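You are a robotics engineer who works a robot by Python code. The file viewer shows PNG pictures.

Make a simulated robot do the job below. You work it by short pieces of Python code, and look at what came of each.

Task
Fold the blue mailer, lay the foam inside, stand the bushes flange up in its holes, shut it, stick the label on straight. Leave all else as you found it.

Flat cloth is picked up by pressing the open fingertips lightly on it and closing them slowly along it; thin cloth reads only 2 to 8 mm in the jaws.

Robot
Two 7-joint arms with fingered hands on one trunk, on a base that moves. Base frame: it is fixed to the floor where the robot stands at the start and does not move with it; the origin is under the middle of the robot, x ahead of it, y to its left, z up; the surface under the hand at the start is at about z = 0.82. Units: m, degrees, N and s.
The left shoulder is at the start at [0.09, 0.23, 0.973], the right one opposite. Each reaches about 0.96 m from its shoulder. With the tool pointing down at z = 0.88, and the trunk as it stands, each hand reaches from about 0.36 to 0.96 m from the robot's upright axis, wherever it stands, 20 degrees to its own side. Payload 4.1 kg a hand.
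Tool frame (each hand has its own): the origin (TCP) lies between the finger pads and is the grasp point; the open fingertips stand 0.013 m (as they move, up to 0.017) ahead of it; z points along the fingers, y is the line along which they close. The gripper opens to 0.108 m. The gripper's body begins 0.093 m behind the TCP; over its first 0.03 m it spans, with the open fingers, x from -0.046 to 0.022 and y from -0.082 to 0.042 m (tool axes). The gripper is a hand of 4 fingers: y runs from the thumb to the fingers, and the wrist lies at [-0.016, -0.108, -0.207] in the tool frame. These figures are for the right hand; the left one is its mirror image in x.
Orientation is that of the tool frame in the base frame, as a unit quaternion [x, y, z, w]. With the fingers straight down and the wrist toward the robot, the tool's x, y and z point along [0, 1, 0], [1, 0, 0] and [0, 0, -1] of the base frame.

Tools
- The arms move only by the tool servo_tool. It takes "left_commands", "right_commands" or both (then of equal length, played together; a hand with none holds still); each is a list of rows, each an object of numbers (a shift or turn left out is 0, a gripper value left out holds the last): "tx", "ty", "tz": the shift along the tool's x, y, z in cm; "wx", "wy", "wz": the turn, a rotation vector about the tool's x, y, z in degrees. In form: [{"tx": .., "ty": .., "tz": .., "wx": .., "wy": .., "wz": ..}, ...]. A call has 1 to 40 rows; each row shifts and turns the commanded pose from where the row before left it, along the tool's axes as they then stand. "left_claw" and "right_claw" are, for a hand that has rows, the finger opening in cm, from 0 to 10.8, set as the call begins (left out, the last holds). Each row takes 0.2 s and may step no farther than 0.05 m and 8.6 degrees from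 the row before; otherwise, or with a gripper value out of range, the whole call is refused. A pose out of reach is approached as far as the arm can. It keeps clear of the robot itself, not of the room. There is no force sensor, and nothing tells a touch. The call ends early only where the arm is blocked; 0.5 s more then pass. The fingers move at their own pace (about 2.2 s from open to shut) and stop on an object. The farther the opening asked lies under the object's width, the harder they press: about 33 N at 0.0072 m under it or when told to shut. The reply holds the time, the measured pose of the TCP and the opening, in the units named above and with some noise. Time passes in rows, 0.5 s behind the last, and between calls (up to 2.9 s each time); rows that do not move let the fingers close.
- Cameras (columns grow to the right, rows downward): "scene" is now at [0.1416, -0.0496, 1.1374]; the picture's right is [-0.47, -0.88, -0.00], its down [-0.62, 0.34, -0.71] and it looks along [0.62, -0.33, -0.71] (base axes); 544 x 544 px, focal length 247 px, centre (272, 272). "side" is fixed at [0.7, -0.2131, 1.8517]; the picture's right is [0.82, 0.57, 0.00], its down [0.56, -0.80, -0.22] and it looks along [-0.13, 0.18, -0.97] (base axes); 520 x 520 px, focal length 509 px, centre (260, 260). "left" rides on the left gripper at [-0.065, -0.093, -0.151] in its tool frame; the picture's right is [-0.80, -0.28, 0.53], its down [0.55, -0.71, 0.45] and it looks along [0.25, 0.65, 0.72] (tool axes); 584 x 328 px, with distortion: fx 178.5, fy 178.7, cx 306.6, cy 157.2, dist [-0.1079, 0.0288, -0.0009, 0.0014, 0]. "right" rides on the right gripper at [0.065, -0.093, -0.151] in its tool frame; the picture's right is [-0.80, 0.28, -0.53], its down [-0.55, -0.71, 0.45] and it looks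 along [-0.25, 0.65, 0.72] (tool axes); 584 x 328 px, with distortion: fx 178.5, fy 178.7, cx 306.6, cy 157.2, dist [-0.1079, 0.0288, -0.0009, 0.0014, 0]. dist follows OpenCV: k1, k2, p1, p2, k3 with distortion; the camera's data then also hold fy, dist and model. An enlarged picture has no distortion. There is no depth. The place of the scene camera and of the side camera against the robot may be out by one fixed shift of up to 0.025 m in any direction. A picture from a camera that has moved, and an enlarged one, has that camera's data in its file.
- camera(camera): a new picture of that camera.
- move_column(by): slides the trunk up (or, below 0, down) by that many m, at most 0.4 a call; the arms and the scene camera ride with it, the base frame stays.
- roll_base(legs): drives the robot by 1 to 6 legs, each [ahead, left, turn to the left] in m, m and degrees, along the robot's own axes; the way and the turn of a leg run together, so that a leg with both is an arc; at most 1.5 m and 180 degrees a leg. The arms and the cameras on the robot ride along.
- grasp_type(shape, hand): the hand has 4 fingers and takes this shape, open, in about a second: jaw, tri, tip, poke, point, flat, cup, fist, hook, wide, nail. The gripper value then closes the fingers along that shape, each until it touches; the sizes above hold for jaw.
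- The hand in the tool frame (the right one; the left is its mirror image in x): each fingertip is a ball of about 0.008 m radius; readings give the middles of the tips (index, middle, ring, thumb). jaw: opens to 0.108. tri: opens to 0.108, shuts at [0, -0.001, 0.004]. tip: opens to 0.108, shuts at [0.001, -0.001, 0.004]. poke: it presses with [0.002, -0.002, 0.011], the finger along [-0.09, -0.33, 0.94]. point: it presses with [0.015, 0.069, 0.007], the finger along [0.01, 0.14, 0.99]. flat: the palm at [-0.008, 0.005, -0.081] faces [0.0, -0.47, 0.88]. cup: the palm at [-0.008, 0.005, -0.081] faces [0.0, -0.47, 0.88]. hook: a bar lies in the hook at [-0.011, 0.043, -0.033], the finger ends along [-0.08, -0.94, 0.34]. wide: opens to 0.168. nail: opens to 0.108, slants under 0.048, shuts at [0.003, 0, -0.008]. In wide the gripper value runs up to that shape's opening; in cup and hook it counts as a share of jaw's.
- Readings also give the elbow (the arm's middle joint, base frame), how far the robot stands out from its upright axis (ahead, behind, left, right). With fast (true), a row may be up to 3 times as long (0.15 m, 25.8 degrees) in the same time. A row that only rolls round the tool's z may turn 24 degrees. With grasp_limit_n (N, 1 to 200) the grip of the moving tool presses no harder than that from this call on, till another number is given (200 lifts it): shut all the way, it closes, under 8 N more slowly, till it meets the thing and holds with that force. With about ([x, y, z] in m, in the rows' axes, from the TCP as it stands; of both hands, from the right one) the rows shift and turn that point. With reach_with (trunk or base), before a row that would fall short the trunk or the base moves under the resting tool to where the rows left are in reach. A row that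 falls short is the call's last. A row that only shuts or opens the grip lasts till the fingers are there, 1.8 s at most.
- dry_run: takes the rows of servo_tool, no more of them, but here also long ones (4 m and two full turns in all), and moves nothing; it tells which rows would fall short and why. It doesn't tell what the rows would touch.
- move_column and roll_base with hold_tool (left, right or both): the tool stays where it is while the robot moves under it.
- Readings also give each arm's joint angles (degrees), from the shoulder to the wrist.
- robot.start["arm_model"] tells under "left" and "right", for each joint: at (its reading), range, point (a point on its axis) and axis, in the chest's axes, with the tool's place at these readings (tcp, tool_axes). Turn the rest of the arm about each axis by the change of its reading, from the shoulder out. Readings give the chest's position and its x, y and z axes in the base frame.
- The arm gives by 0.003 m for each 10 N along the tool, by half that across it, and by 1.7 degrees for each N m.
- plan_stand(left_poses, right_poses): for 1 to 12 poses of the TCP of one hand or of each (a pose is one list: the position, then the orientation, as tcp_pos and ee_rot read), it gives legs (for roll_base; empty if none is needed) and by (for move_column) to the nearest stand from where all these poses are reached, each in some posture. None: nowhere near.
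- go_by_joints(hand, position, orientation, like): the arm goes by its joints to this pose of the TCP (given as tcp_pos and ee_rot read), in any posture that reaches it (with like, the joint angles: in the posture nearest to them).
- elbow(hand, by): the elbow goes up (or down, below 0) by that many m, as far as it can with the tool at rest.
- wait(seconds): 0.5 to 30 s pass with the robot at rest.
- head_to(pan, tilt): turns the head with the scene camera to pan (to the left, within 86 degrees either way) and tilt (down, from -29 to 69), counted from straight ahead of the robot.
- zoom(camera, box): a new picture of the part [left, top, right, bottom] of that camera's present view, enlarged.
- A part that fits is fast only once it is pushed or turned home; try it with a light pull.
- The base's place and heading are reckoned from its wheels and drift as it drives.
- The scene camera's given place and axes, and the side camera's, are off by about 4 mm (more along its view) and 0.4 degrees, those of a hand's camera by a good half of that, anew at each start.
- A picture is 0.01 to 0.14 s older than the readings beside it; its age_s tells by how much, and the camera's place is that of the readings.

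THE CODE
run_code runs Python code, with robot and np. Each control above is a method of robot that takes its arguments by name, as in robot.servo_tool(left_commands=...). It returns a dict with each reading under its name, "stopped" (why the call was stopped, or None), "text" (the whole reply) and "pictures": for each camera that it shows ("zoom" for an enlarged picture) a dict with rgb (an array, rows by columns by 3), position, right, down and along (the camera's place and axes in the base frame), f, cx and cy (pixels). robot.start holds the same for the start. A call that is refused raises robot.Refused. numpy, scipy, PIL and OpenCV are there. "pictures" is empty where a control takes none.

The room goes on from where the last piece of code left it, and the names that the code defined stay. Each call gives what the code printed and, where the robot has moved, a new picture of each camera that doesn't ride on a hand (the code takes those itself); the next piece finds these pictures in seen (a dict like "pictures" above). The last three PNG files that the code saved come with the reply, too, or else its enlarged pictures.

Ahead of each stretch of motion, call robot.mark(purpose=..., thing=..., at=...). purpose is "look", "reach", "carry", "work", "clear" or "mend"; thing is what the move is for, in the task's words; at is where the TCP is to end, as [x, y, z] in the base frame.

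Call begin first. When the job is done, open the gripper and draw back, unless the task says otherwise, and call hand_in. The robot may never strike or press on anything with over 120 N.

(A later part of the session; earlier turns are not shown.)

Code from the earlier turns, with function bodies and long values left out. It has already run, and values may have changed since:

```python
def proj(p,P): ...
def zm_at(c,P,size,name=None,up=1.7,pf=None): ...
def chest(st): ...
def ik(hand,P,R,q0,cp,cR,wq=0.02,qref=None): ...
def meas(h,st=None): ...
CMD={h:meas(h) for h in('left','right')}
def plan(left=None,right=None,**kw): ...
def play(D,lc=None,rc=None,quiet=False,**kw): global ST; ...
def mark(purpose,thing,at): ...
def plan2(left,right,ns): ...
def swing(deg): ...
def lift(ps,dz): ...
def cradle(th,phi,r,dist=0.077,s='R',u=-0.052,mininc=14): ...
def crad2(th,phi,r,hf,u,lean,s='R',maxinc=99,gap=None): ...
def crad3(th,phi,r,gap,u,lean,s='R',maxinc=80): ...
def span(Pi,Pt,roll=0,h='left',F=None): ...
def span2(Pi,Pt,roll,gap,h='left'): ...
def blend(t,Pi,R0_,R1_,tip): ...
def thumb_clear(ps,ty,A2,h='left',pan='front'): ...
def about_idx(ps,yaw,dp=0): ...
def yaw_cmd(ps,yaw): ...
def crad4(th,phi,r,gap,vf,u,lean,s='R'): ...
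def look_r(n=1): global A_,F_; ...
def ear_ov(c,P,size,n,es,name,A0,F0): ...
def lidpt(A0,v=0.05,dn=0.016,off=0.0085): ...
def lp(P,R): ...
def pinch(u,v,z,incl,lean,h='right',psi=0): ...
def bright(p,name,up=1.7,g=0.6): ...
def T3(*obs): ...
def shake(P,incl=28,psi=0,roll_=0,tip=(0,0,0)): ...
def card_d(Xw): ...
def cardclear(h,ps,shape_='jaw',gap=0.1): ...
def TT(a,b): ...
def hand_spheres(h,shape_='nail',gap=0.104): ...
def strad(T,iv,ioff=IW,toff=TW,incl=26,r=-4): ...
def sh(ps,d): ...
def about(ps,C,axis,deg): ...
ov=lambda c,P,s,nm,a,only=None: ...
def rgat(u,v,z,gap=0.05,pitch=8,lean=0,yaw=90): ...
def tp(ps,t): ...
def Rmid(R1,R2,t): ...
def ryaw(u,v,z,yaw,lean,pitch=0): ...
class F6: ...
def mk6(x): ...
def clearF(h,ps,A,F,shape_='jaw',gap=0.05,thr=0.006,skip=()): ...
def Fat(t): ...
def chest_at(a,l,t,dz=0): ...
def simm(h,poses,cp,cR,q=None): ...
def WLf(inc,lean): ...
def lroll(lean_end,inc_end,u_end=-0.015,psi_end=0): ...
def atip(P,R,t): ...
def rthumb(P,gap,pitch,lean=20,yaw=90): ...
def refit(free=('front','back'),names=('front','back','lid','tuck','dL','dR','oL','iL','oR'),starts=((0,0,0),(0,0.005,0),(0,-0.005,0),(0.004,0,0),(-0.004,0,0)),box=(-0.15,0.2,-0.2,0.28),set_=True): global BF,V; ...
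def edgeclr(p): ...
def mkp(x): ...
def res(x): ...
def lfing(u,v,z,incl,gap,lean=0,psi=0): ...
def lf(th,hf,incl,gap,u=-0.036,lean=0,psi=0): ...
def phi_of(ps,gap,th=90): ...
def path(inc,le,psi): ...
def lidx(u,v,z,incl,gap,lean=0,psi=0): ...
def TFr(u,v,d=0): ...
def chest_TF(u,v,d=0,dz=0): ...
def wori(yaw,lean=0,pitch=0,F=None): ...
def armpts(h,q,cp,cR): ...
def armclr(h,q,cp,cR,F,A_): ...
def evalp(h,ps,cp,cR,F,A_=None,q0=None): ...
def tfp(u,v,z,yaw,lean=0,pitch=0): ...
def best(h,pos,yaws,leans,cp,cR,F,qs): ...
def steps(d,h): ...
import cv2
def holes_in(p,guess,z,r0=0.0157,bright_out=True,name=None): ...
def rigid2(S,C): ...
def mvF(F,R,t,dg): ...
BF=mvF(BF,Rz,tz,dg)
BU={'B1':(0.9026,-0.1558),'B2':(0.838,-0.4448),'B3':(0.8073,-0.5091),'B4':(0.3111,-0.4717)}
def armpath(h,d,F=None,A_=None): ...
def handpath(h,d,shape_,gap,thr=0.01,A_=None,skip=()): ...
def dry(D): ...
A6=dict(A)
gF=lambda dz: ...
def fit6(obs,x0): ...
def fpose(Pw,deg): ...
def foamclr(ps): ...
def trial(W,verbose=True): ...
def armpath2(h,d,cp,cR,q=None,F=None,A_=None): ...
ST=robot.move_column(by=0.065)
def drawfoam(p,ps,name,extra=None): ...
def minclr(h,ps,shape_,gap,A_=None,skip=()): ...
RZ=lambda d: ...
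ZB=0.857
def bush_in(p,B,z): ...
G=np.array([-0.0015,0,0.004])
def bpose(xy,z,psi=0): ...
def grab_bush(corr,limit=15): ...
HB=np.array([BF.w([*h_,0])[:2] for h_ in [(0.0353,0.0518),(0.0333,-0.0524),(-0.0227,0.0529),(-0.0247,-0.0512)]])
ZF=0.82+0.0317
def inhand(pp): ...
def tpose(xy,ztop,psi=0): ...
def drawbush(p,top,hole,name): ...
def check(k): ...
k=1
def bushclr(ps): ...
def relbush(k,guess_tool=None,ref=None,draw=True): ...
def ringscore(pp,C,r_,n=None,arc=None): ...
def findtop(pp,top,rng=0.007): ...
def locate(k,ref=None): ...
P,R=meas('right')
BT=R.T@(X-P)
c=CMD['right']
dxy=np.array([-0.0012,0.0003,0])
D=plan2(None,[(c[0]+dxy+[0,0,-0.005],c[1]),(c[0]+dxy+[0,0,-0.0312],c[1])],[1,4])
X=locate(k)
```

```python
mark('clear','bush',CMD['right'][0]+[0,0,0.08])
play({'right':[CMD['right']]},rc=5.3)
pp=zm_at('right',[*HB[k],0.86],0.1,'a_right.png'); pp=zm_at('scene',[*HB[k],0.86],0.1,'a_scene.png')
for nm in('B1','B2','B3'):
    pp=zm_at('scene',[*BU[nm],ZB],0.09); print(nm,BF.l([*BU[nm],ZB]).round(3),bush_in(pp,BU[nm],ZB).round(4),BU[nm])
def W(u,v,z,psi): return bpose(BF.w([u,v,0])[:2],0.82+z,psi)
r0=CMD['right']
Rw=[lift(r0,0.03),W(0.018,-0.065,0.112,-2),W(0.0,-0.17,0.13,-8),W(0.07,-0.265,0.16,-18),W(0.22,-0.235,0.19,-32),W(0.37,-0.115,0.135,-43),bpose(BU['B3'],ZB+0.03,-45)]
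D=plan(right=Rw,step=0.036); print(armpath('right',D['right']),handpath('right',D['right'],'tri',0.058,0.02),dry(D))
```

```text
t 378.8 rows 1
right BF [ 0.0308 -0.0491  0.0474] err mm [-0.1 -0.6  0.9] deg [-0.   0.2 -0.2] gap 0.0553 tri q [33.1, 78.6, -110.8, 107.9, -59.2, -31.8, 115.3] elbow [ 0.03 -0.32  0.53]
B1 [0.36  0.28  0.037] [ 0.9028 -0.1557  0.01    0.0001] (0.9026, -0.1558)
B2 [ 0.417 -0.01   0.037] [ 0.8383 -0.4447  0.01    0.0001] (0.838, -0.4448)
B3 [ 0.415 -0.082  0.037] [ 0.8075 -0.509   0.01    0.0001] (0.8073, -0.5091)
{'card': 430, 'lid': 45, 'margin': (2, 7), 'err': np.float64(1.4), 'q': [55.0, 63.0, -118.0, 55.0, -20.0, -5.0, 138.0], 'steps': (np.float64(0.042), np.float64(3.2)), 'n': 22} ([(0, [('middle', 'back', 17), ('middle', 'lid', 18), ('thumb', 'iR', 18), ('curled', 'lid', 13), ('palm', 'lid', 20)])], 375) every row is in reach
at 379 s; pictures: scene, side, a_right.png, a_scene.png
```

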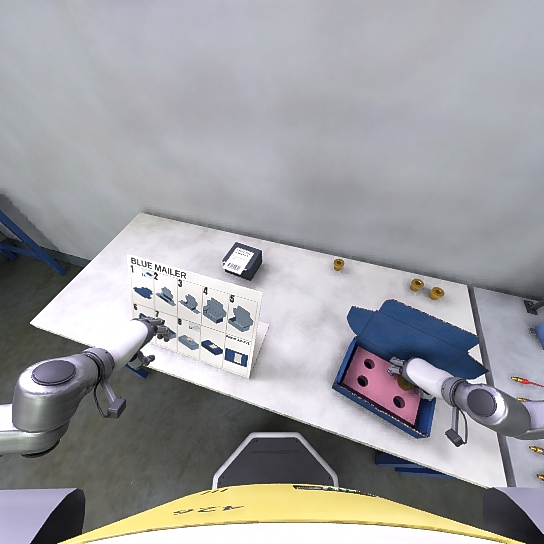

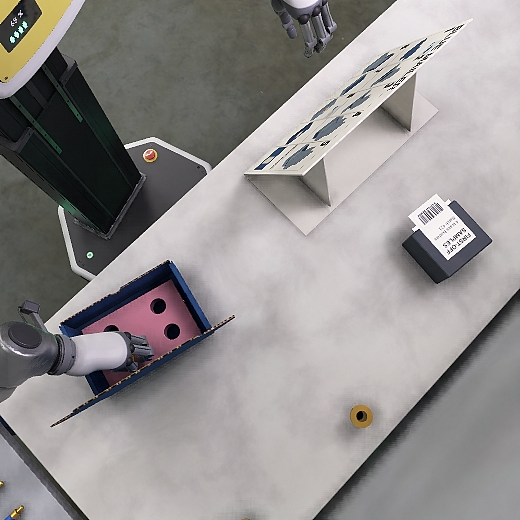

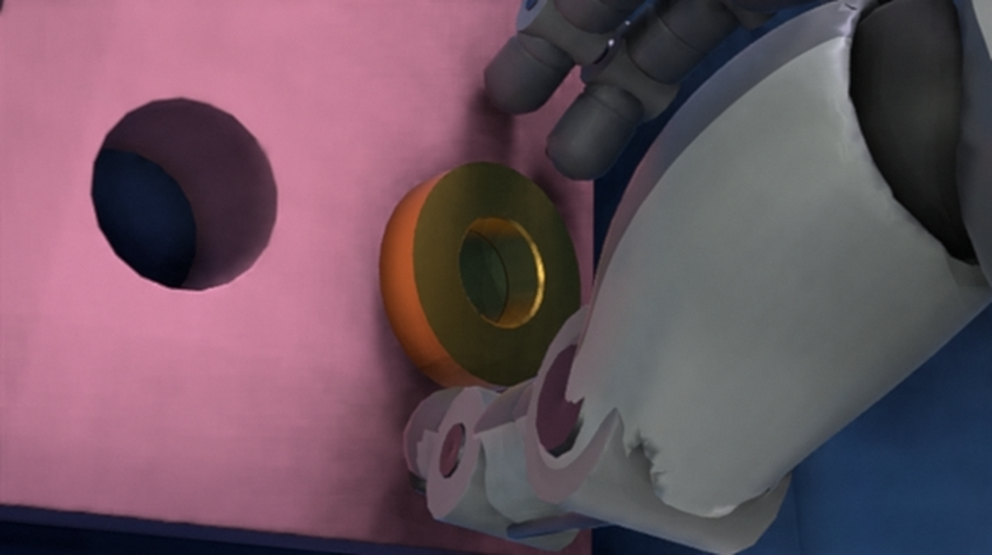

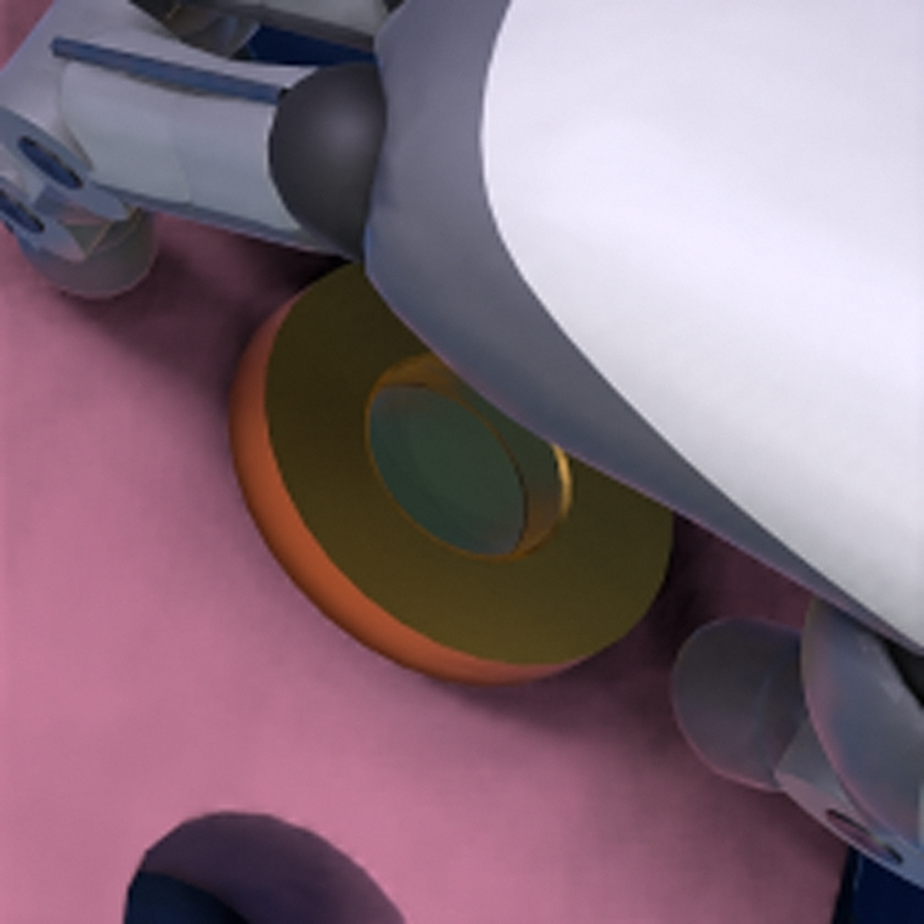

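```python
def qtraj(h,d,q=None):
    cp,cR=chest(ST); q=np.array(ST[h+'_joint angles'] if q is None else q); Q=[q]
    for P,R in d: q,_,_=ik(h,P,R,q,cp,cR); Q.append(q)
    return np.array(Q)
def toFar(nm,ps):
    b=BF.l([*BU[nm],ZB])
    return [lift(r0,0.03),W(0.018,-0.065,0.112,-2),W(0.0,-0.17,0.13,ps*0.18),W(0.07,-0.265,0.16,ps*0.4),W(0.22,-0.235,0.19,ps*0.7),W(b[0]-0.045,b[1]-0.035,0.135,ps*0.95),bpose(BU[nm],ZB+0.03,ps)]
for ps in(-75,-60,-45,-25,-10):
    D=plan(right=toFar('B3',ps),step=0.036); Q=qtraj('right',D['right']+[bpose(BU['B3'],ZB-0.005,ps)]); print(ps,armpath('right',D['right']),np.abs(np.diff(Q,axis=0)).max(0).round(0),Q[-1].round(0))
```

```text
-75 {'card': 430, 'lid': 45, 'margin': (16, 7), 'err': np.float64(0.0), 'q': [57.0, 60.0, -115.0, 67.0, 35.0, -35.0, 108.0], 'steps': (np.float64(0.042), np.float64(5.1)), 'n': 22} [ 5.  6.  2.  9. 18.  3. 12.] [  54.   55. -114.   59.   35.  -32.  109.]
-60 {'card': 430, 'lid': 45, 'margin': (9, 7), 'err': np.float64(0.0), 'q': [61.0, 61.0, -127.0, 65.0, 16.0, -20.0, 121.0], 'steps': (np.float64(0.042), np.float64(4.1)), 'n': 22} [ 7.  6.  5.  9. 17.  5. 13.] [  56.   56. -124.   57.   15.  -18.  122.]
-45 {'card': 430, 'lid': 45, 'margin': (2, 7), 'err': np.float64(1.5), 'q': [55.0, 63.0, -118.0, 56.0, -18.0, -6.0, 135.0], 'steps': (np.float64(0.042), np.float64(3.1)), 'n': 22} [44.  6. 54.  9. 35. 13. 27.] [  48.   59. -110.   48.  -19.   -4.  133.]
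-25 {'card': 430, 'lid': 45, 'margin': (2, 7), 'err': np.float64(6.7), 'q': [31.0, 59.0, -58.0, 42.0, -59.0, 21.0, 120.0], 'steps': (np.float64(0.042), np.float64(1.7)), 'n': 22} [44. 10. 57. 10. 38. 17. 50.] [ 29.  52. -53.  34. -55.  22. 109.]
-10 {'card': 430, 'lid': 45, 'margin': (2, 3), 'err': np.float64(18.0), 'q': [52.0, 66.0, -104.0, 56.0, -90.0, -3.0, 170.0], 'steps': (np.float64(0.042), np.float64(1.1)), 'n': 22} [30.  6. 31.  7. 13.  5. 15.] [  49.   62. -104.   50.  -90.   -5.  170.]
at 379 s; pictures: none, as the robot has not moved
```

```python
PS=-75
D=plan(right=toFar('B3',PS),step=0.036); print(handpath('right',D['right'],'tri',0.062,0.012),dry(D))
mark('reach','bush',[*BU['B3'],ZB-0.003]); play(D,rc=6.0)
def lookbush(nm):
    g=np.array([*BU[nm],ZB]); pp=zm_at('right',g,0.1,'a_right.png'); s,C=findtop(pp,g); print(nm,'hand cam',C.round(4),round(s,1),'prior',BU[nm]); return C[:2]
cb=lookbush('B3')
```

```text
([], 375) every row is in reach
t 383.7 rows 22
right BF [ 0.4159 -0.0799  0.0727] err mm [ 0.5 -0.5  2.1] deg [ 0.1  0.3 -0.2] gap 0.0597 tri q [56.2, 61.4, -111.7, 69.2, 33.4, -36.2, 107.6] elbow [ 0.11 -0.18  0.52]
B3 hand cam [ 0.8066 -0.5085  0.857 ] 58.7 prior (0.8073, -0.5091)
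at 384 s; pictures: scene, side, a_right.png
```

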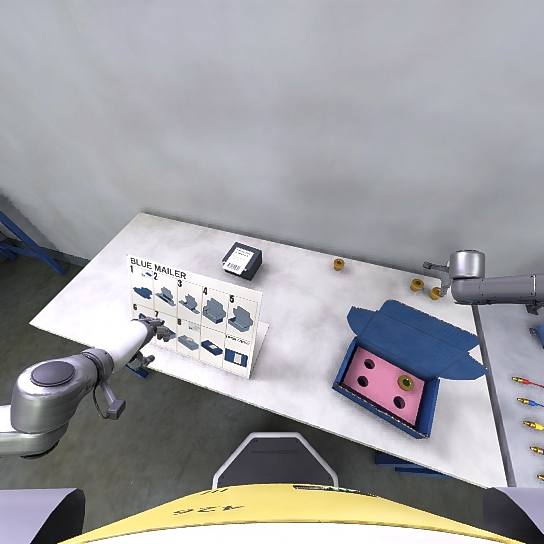

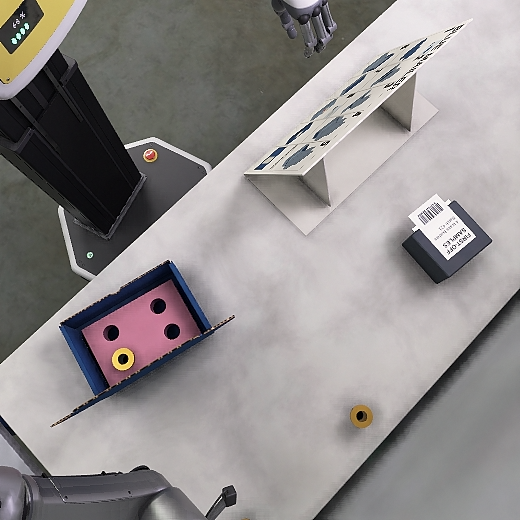

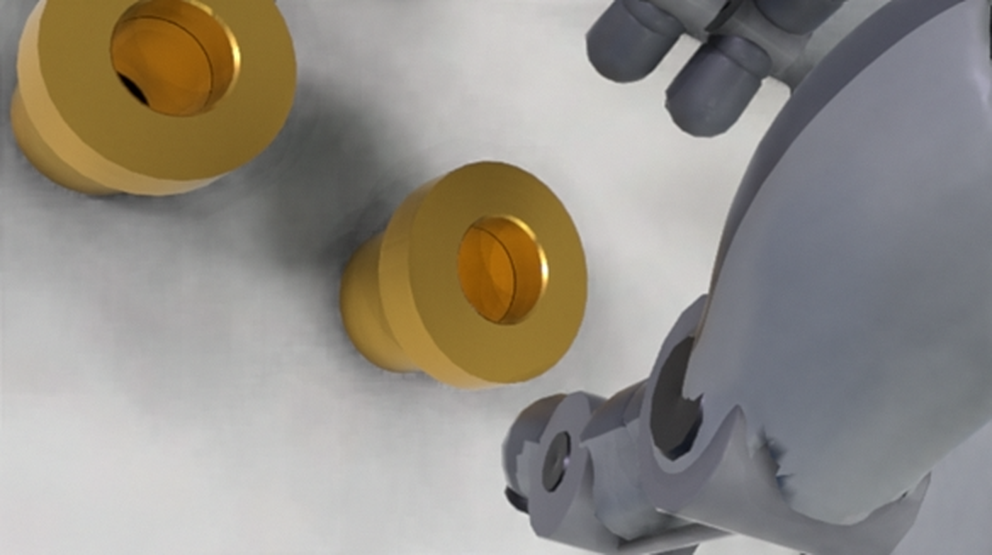

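```python
def pick(nm,cb,ps):
    c=(np.array(cb)+np.array(BU[nm]))/2
    D=plan2(None,[bpose(c,ZB-0.0058,ps)],[3]); play(D,quiet=True)
    P,R=meas('right'); e=np.array([*c,ZB-0.0058])-(P+R@G); print('off before closing',(e*1000).round(1))
    if np.linalg.norm(e)>0.006: raise RuntimeError('off')
    g=(CMD['right'][0]+(e if np.linalg.norm(e)>0.0015 else 0),CMD['right'][1]); play({'right':[g]*4},rc=3.0,grasp_limit_n=15); print(ST['right_fingertips'])
    pp=zm_at('right',[*c,ZB],0.1,'a_right.png'); s,C=findtop(pp,np.array([*c,ZB])); P,R=meas('right'); return R.T@(C-P)
BT=pick('B3',cb,PS); print(BT.round(4))
def TW(u,v,z,psi): return tpose(BF.w([u,v,0])[:2],0.82+z,psi)
def fromFar(nm,ps,k):
    b=BF.l([*BU[nm],ZB]); hb=BF.l([*HB[k],0.82])
    return [lift(CMD['right'],0.035),TW(b[0]-0.05,b[1]-0.04,0.14,ps*0.95),TW(0.22,-0.235,0.19,ps*0.7),TW(0.07,-0.265,0.165,ps*0.4),TW(-0.005,-0.17,0.142,ps*0.18),TW(hb[0]*0.6,hb[1]-0.025,0.13,-2),TW(hb[0],hb[1],0.1,0),tpose(HB[k],0.82+0.08)]
k=0; D=plan(right=fromFar('B3',PS,k),step=0.033); print(armpath('right',D['right']),handpath('right',D['right'],'tri',0.04,0.012),[bushclr(p_) for p_ in D['right']],dry(D))
```

```text
off before closing [-0.6 -1.  -0. ]
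t 386.8 rows 4
right BF [ 0.4149 -0.0785  0.0347] err mm [-0.1  0.8 -0.1] deg [ 0.   0.3 -0.2] gap 0.0347 tri q [52.3, 56.7, -110.5, 61.8, 32.3, -33.7, 108.3] elbow [ 0.1  -0.17  0.49]
[[0.0108, 0.0252, 0.0034], [-0.0092, 0.0255, 0.004], [-0.0265, -0.0049, -0.0701], [-0.002, -0.0261, 0.0038]]
[-0.0042  0.0011 -0.0016]
{'card': 331, 'lid': 46, 'margin': (15, 4), 'err': np.float64(0.0), 'q': [43.0, 71.0, -115.0, 118.0, -35.0, -41.0, 96.0], 'steps': (np.float64(0.0372), np.float64(4.6)), 'n': 28} ([], 283) [312, 308, 290, 266, 244, 222, 198, 175, 153, 132, 113, 94, 80, 75, 75, 71, 60, 56, 52, 31, 20, 30, 56, 54, 44, 32, 22, 21] every row is in reach
at 387 s; pictures: scene, side, a_right.png
```

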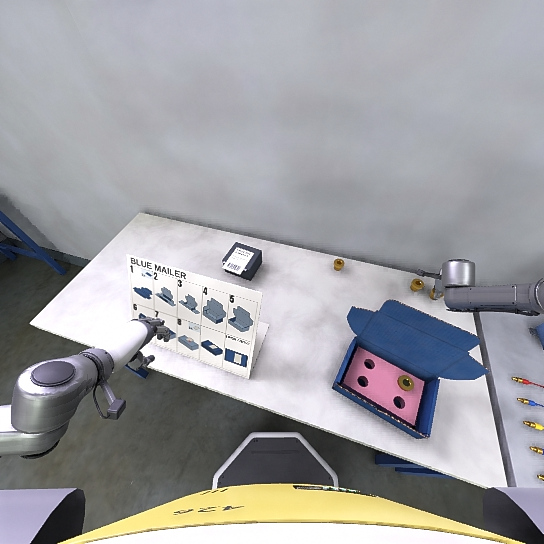

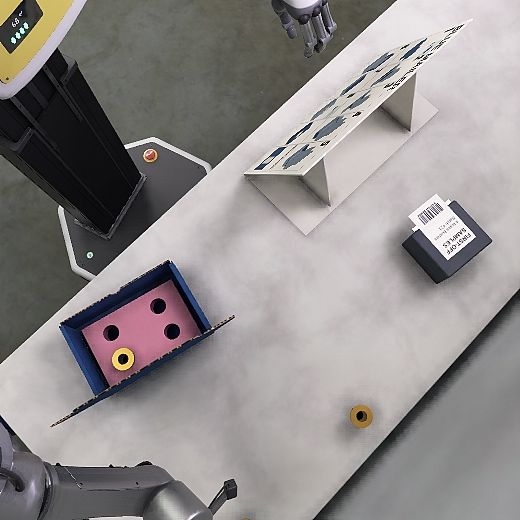

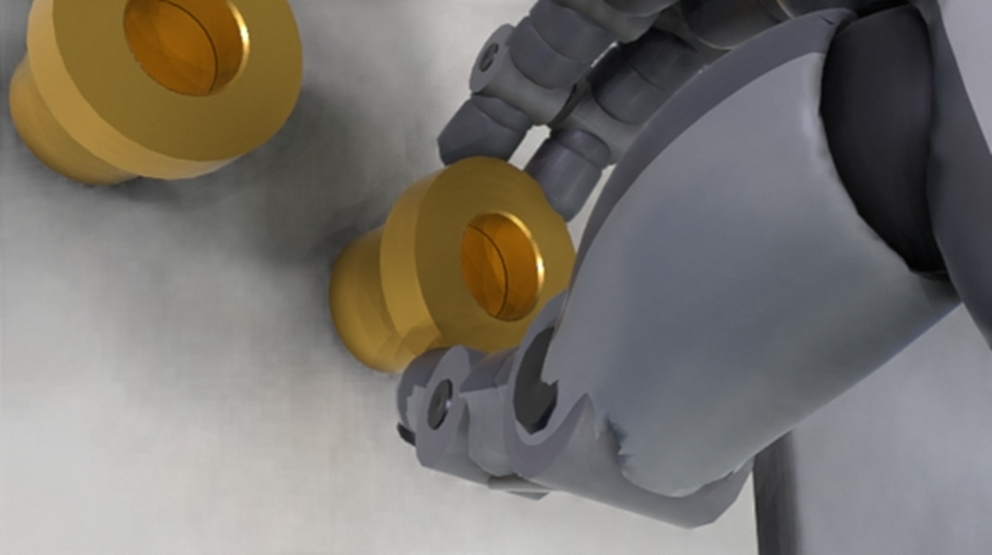

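```python
mark('carry','bush',tpose(HB[k],0.82+0.045)[0]); play(D); print(ST['right_fingertips']); X=locate(k)
```

```text
t 392.9 rows 28
right BF [0.0314 0.0522 0.0782] err mm [0.  0.1 0.5] deg [0.  0.2 0.1] gap 0.0331 tri q [40.8, 71.5, -112.0, 118.5, -33.3, -41.0, 93.6] elbow [ 0.05 -0.28  0.51]
[[0.011, 0.0246, 0.0051], [-0.0089, 0.0245, 0.0039], [-0.0269, -0.005, -0.0709], [-0.0025, -0.0246, 0.0026]]
right holes [2, 3] [-1.4  0.1]
scene holes [0, 2, 3] [0.7 0.5]
right 50.3 top-hole [-5.3  0.6]
scene 43.3 top-hole [-3.1  1.6]
tri top-hole [-2.   0.6] z 0.0774 model z 0.0805 res [np.float64(0.1), np.float64(0.1)]
at 393 s; pictures: scene, side, a_right.png, a_scene.png
```

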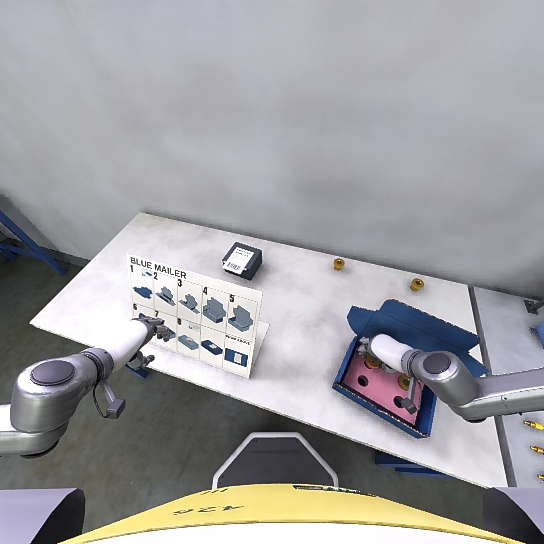

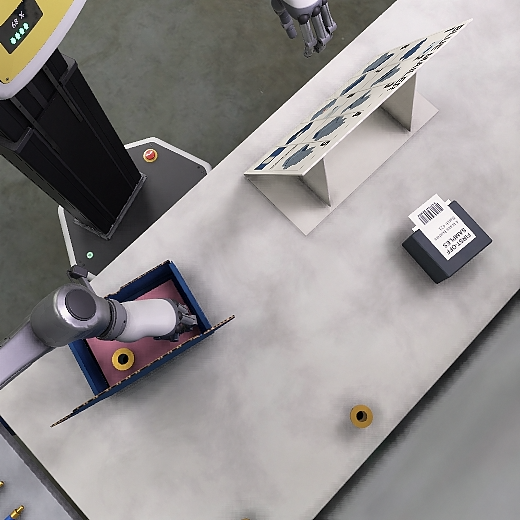

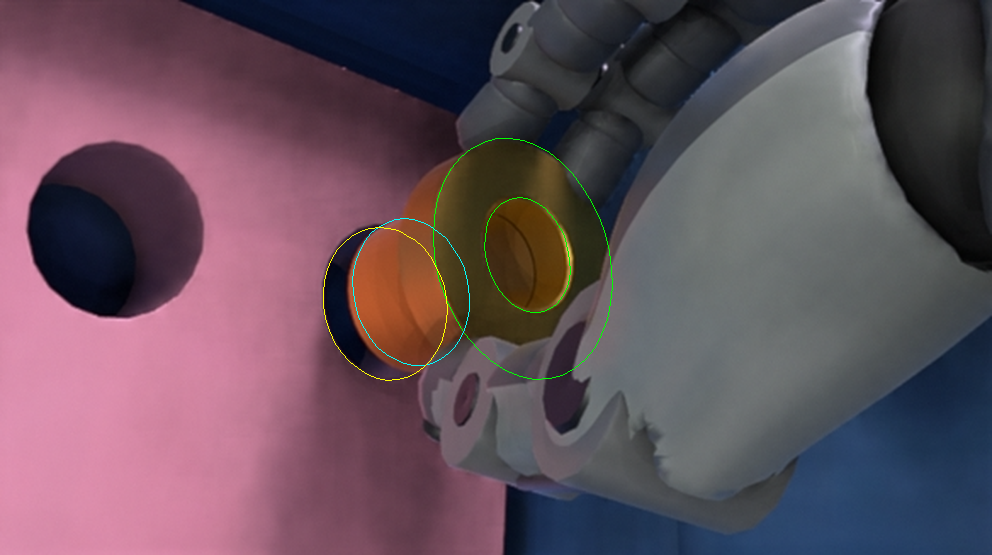

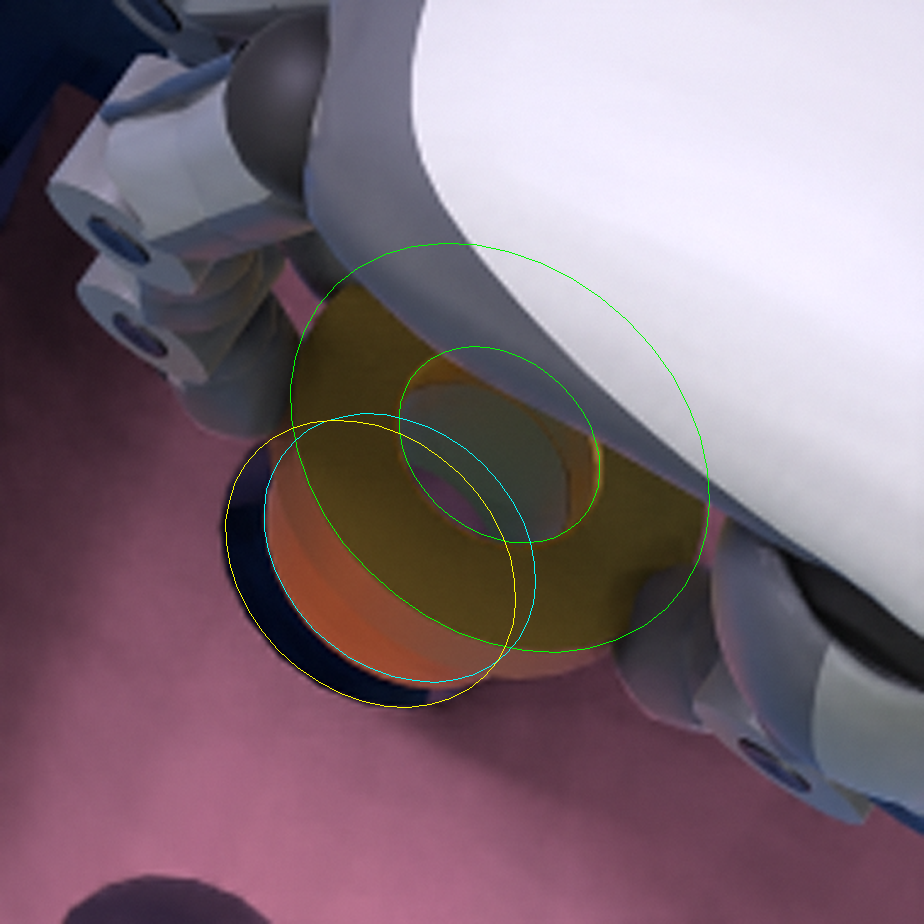

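```python
def insert(k,X,extra=(0.0005,0.0003)):
    global BT
    P,R=meas('right'); BT=R.T@(X-P); c=CMD['right']; dxy=np.array([*(HB[k]-X[:2]+extra),0]); dz=(0.82+0.0462)-P[2]
    D=plan2(None,[(c[0]+dxy+[0,0,-0.004],c[1]),(c[0]+dxy+[0,0,dz],c[1])],[1,4]); play(D); print(ST['right_fingertips'])
    return locate(k)
X=insert(k,X)
ok=np.linalg.norm(X[:2]-HB[k])<0.003 and X[2]-0.82<0.05
print(ok)
if ok:
    mark('clear','bush',CMD['right'][0]+[0,0,0.08]); play({'right':[CMD['right']]},rc=5.1)
    pp=zm_at('right',[*HB[k],0.86],0.1,'a_right2.png')
```

```text
t 394.4 rows 5
right BF [0.0329 0.0516 0.049 ] err mm [-0.8 -1.3  3.3] deg [-0.1  0.2  0.1] gap 0.0329 tri q [38.6, 68.6, -110.9, 112.7, -36.4, -39.3, 96.8] elbow [ 0.05 -0.27  0.49]
[[0.01, 0.0242, 0.0034], [-0.0089, 0.0245, 0.0039], [-0.0269, -0.005, -0.0709], [-0.0016, -0.0257, 0.0032]]
right holes [2, 3] [-0.5 -0.6]
scene holes [2] [1.4 0.6]
right 51.7 top-hole [ 0.3 -0.3]
scene 43.2 top-hole [ 0.3 -0.6]
tri top-hole [ 0.1 -0.4] z 0.0485 model z 0.0482 res [np.float64(0.1), np.float64(0.1)]
True
t 396.1 rows 1
right BF [0.0332 0.0511 0.0486] err mm [-0.6 -1.7  2.9] deg [-0.3  0.4  0.1] gap 0.0531 tri q [38.5, 68.6, -110.8, 112.6, -36.5, -39.1, 96.9] elbow [ 0.05 -0.27  0.49]
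at 396 s; pictures: scene, side, a_right.png, a_scene.png, a_right2.png
```

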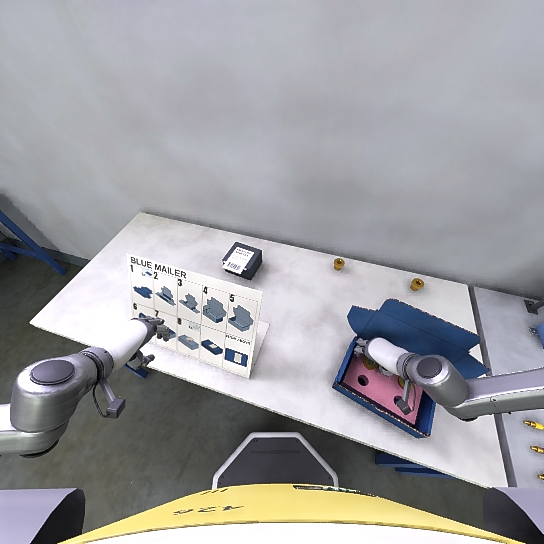

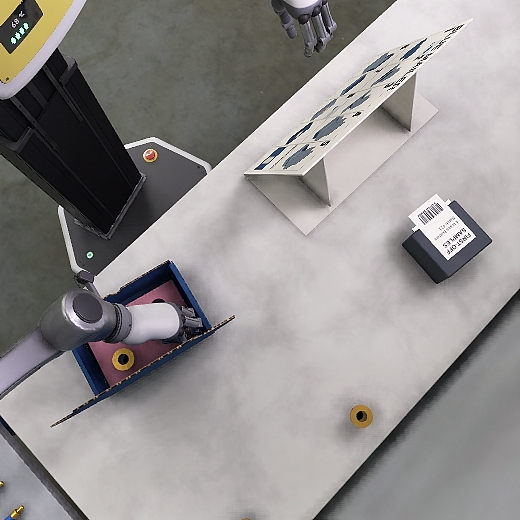

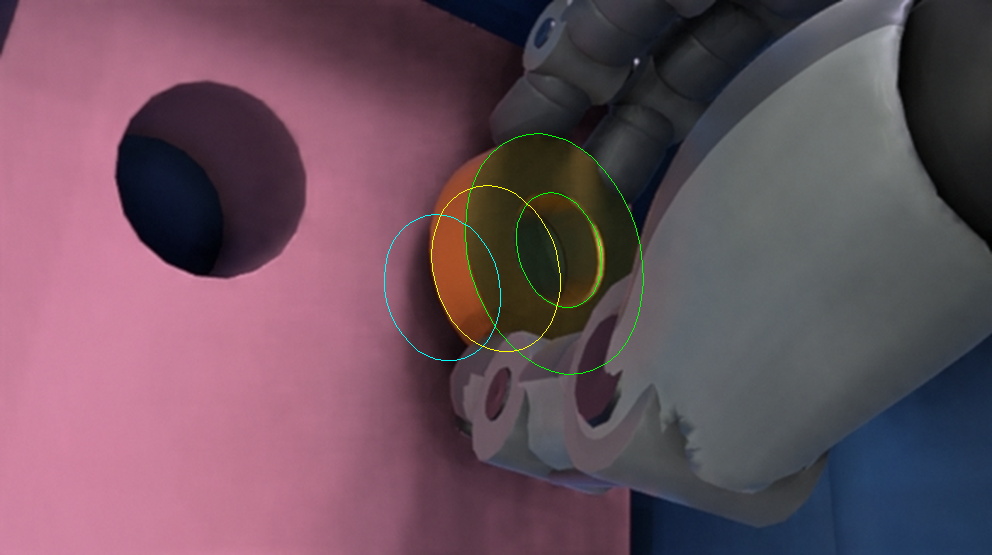

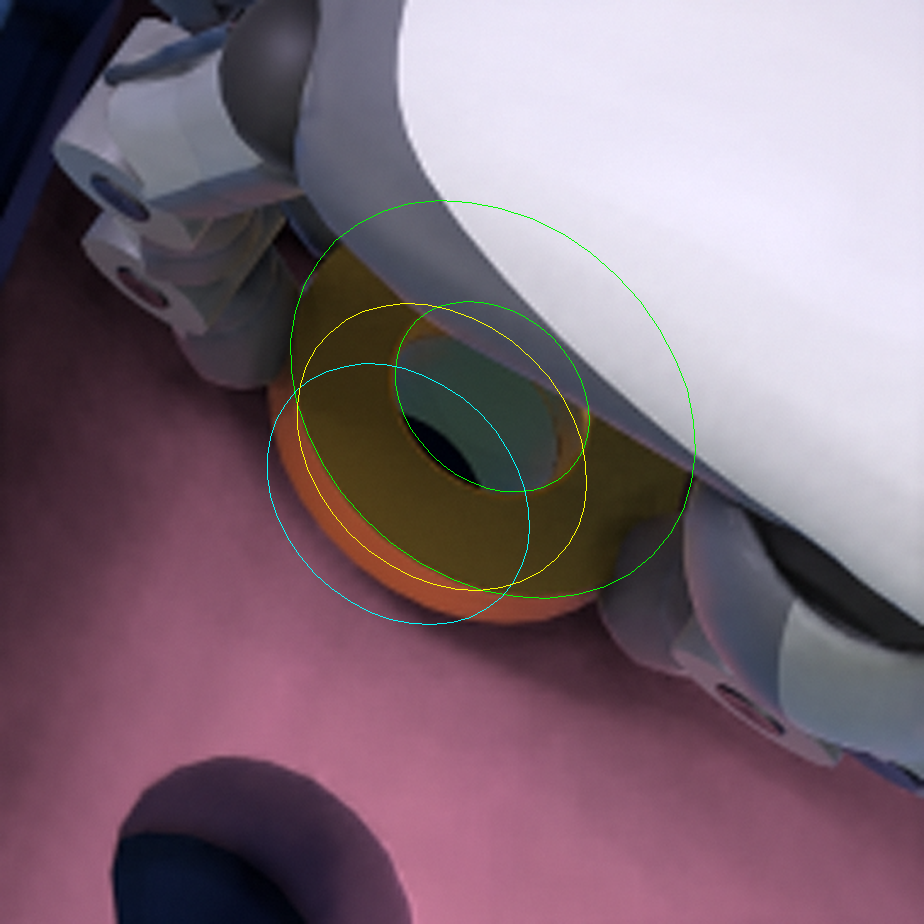

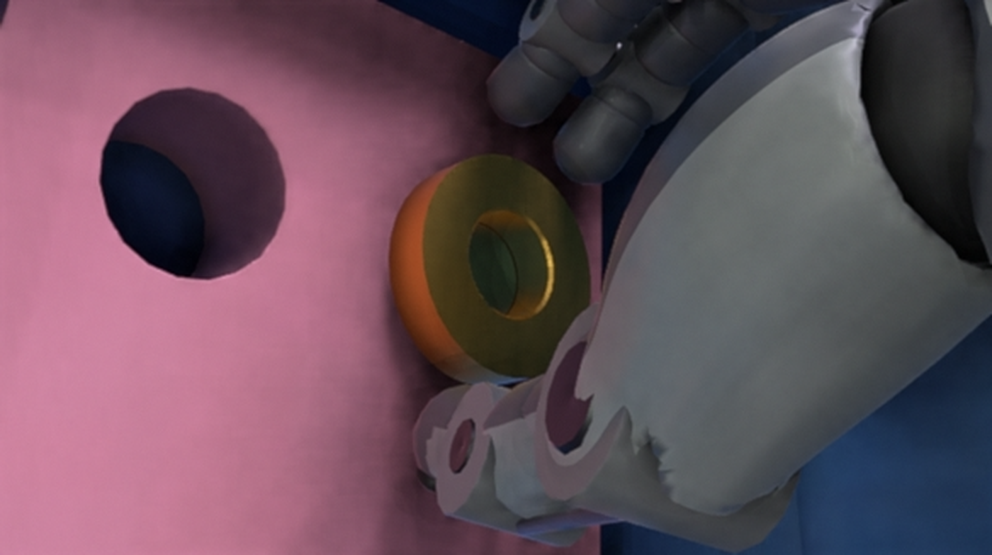

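```python
r0=CMD['right']
def toB1(ps):
    return [lift(r0,0.03),W(0.016,0.06,0.115,ps*0.05),W(0.0,0.17,0.14,ps*0.3),W(0.06,0.275,0.175,ps*0.6),W(0.2,0.295,0.19,ps*0.85),W(0.32,0.285,0.135,ps*0.97),bpose(BU['B1'],ZB+0.03,ps)]
for ps in(-80,-65,-50):
    D=plan(right=toB1(ps),step=0.036); d=D['right']+[bpose(BU['B1'],ZB-0.005,ps)]; Q=qtraj('right',d); print(ps,armpath('right',d),np.abs(np.diff(Q,axis=0)).max(0).round(0),handpath('right',D['right'],'tri',0.06,0.015))
```

```text
-80 {'card': 79, 'lid': 42, 'margin': (11, 3), 'err': np.float64(5.0), 'q': [65.0, 7.0, -136.0, 21.0, 87.0, -46.0, 94.0], 'steps': (np.float64(0.0419), np.float64(6.5)), 'n': 21} [ 5.  8. 49. 16. 45. 15.  5.] ([(0, [('index', 'sL', 11), ('index', 'iL', 10), ('middle', 'back', 14), ('curled', 'lid', 10)])], 47)
-65 {'card': 90, 'lid': 42, 'margin': (12, 4), 'err': np.float64(0.0), 'q': [57.0, 16.0, -91.0, 31.0, 39.0, -49.0, 83.0], 'steps': (np.float64(0.0414), np.float64(5.5)), 'n': 21} [ 2.  7.  4. 14.  7. 10.  3.] ([(0, [('index', 'sL', 11), ('index', 'iL', 9), ('middle', 'back', 14), ('curled', 'lid', 10)])], 55)
-50 {'card': 101, 'lid': 33, 'margin': (12, 4), 'err': np.float64(0.0), 'q': [56.0, 24.0, -94.0, 43.0, 35.0, -41.0, 79.0], 'steps': (np.float64(0.0414), np.float64(4.2)), 'n': 21} [ 3.  7.  4. 11.  7.  9.  3.] ([(0, [('index', 'sL', 11), ('index', 'iL', 9), ('middle', 'back', 14), ('curled', 'lid', 10)])], 69)
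at 396 s; pictures: none, as the robot has not moved
```

```python
PS=-55
D=plan(right=toB1(PS),step=0.036); d=D['right']+[bpose(BU['B1'],ZB-0.005,PS)]; print(armpath('right',d)); t=dry({'right':d}); print(t)
if t.startswith('every'):
    mark('reach','bush',[*BU['B1'],ZB-0.003]); play(D,rc=6.0); cb=lookbush('B1')
    cp,cR=chest(ST); print(armclr('right',np.array(ST['right_joint angles']),cp,cR,BF,A6))
```

```text
{'card': 97, 'lid': 34, 'margin': (12, 4), 'err': np.float64(0.0), 'q': [56.0, 22.0, -93.0, 40.0, 36.0, -44.0, 81.0], 'steps': (np.float64(0.0414), np.float64(4.6)), 'n': 21}
every row is in reach
t 400.6 rows 20
right BF [0.3606 0.2825 0.072 ] err mm [0.7 0.2 1.4] deg [-0.   0.1 -0.2] gap 0.0599 tri q [58.0, 28.8, -90.0, 53.9, 33.0, -51.4, 82.8] elbow [0.08 0.02 0.44]
B1 hand cam [ 0.9018 -0.1558  0.857 ] 60.0 prior (0.9026, -0.1558)
(238, 61)
at 401 s; pictures: scene, side, a_right.png
```

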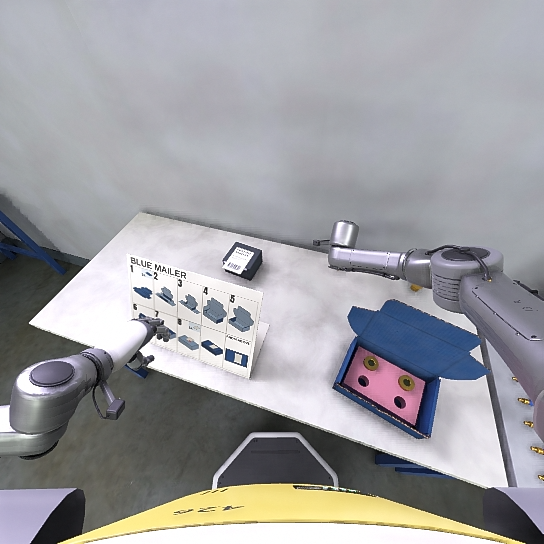

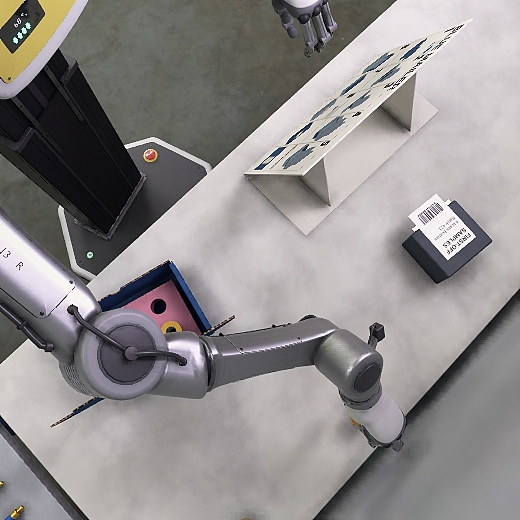

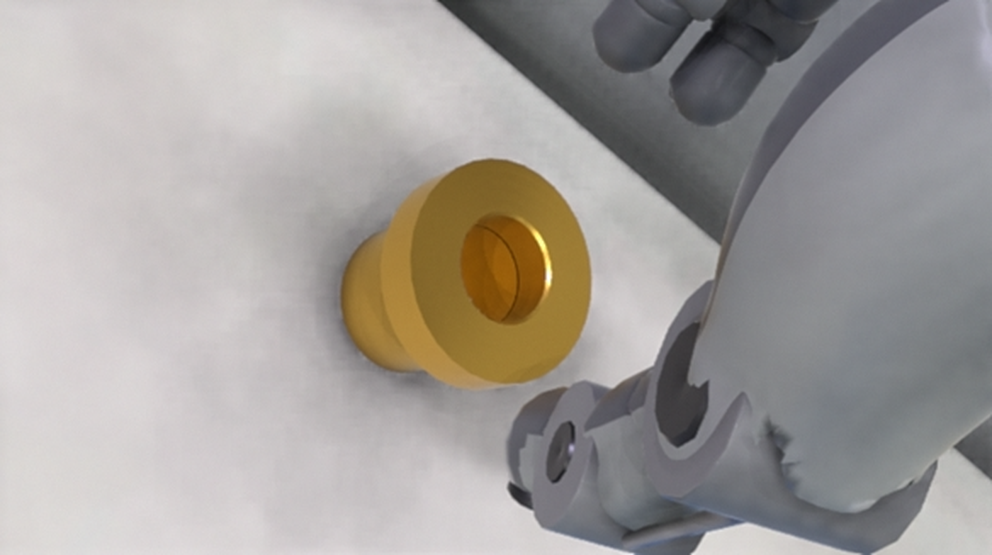

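```python
BT=pick('B1',cb,PS); print(BT.round(4)); BT=BT*0.4+np.array([-0.0019,0.0005,0.0005])*0.6
k=2; hb=BF.l([*HB[k],0.82])
def fromB1(ps,pe):
    m=lambda f:pe+(ps-pe)*f
    return [lift(CMD['right'],0.035),TW(0.32,0.285,0.14,m(0.97)),TW(0.2,0.295,0.185,m(0.85)),TW(0.06,0.275,0.17,m(0.55)),TW(-0.005,0.175,0.138,m(0.2)),TW(hb[0]+0.003,hb[1]+0.025,0.125,m(0.02)),TW(hb[0],hb[1],0.1,pe),tpose(HB[k],0.82+0.08,pe)]
for pe in(0,10):
    D=plan(right=fromB1(PS,pe),step=0.033); print(armpath('right',D['right']),handpath('right',D['right']+[tpose(HB[k],0.82+0.046,pe)],'tri',0.05,0.012),[bushclr(p_) for p_ in D['right']],dry(D))
```

```text
off before closing [-0.7  0.7 -0.5]
t 404.5 rows 4
right BF [0.3603 0.2813 0.0349] err mm [ 0.8 -0.8  0.1] deg [-0.3  0.  -0.4] gap 0.0348 tri q [55.6, 23.7, -90.7, 43.9, 32.3, -46.1, 82.0] elbow [0.06 0.04 0.41]
[[0.01, 0.0233, 0.0035], [-0.009, 0.0247, 0.0034], [-0.027, -0.0052, -0.0707], [-0.0024, -0.0261, 0.0031]]
[-0.0014 -0.0002 -0.0019]
{'card': 96, 'lid': 43, 'margin': (12, 4), 'err': np.float64(0.0), 'q': [36.0, 69.0, -112.0, 123.0, -35.0, -49.0, 90.0], 'steps': (np.float64(0.0343), np.float64(4.9)), 'n': 22} ([(22, [('index', 'sL', 9), ('index', 'iL', 7)])], 60) [286, 277, 259, 239, 218, 194, 170, 147, 127, 110, 97, 90, 84, 74, 65, 62, 36, 16, 15, 29, 39, 36] every row is in reach
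{'card': 101, 'lid': 43, 'margin': (13, 4), 'err': np.float64(0.0), 'q': [35.0, 72.0, -109.0, 121.0, -38.0, -39.0, 85.0], 'steps': (np.float64(0.0343), np.float64(5.8)), 'n': 22} ([(22, [('index', 'sL', 10), ('index', 'iL', 8), ('middle', 'iL', 12)])], 67) [286, 277, 259, 239, 218, 194, 170, 147, 127, 110, 97, 90, 84, 74, 65, 62, 36, 16, 15, 29, 39, 36] every row is in reach
at 405 s; pictures: scene, side, a_right.png
```

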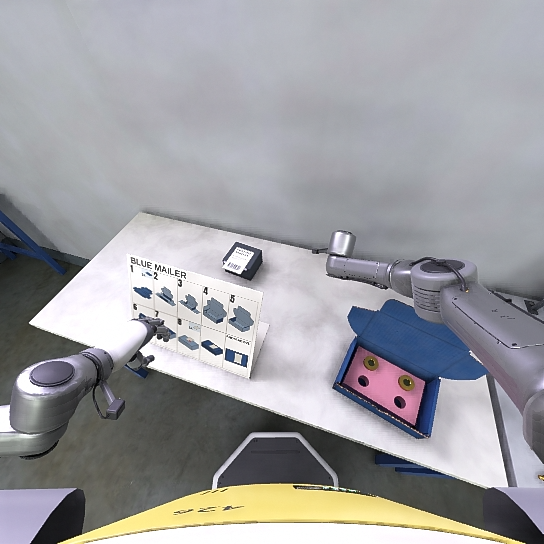

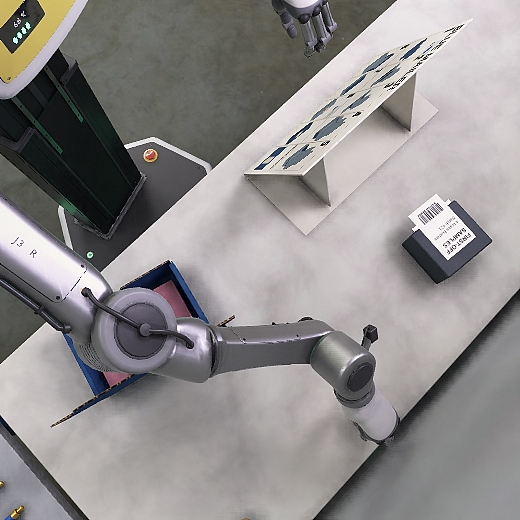

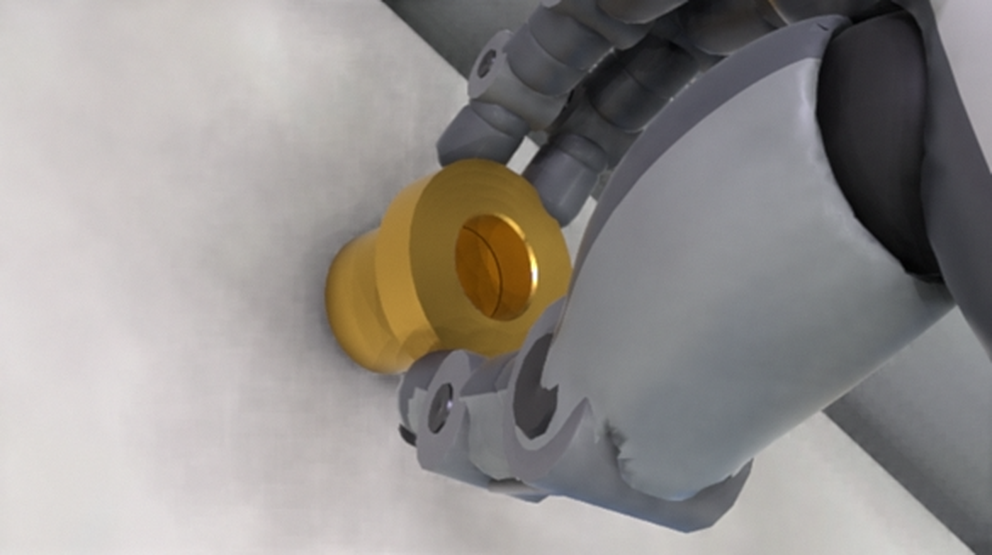

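```python
DEF={'right':np.array([-0.0009,-0.0004]),'scene':np.array([0.0007,0.0004])}
def relbush(k,guess_tool=None,ref=None,draw=True):
    P,R=meas('right'); top=P+R@(BT if guess_tool is None else guess_tool); pics={}
    for c in('right','scene'):
        pw=zm_at(c,BF.w([0.005,0,0.03]),0.2); h=holes_in(pw,HB,ZF); h=holes_in(pw,h,ZF); ok=[i for i in EMPTY if abs(h[i,2]-0.0158)<0.0005 and h[i,3]<0.00025 and np.linalg.norm(h[i,:2]-HB[i])<0.005]
        off=np.mean([h[i,:2]-HB[i] for i in ok],0) if ok else DEF[c]; pp=zm_at(c,top-[0,0,0.015],0.1); pp=dict(pp); pp['position']=pp['position']-[*off,0]; pics[c]=pp; print(c,'holes',ok,(off*1000).round(1))
    return pics,top
EMPTY=[2,3]
D=plan(right=fromB1(PS,0),step=0.033)
mark('carry','bush',tpose(HB[k],0.82+0.045)[0]); play(D); print(ST['right_fingertips']); X=locate(k)
```

```text
t 410.2 rows 22
right BF [-0.0237  0.0529  0.0777] err mm [ 0.6 -0.3 -1.5] deg [-0.3 -0.1 -0. ] gap 0.0334 tri q [37.8, 68.5, -115.1, 123.0, -35.8, -50.4, 92.1] elbow [ 0.05 -0.27  0.49]
[[0.01, 0.0233, 0.0035], [-0.0091, 0.0237, 0.0045], [-0.0272, -0.0049, -0.0712], [-0.0024, -0.0261, 0.0031]]
right holes [3] [ 0.5 -1.4]
scene holes [2] [1.8 0.5]
right 56.1 top-hole [-1.1  0.5]
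scene 34.4 top-hole [-0.7 -0. ]
tri top-hole [-0.9  0.3] z 0.0785 model z 0.0785 res [np.float64(0.3), np.float64(0.3)]
at 410 s; pictures: scene, side, a_right.png, a_scene.png
```

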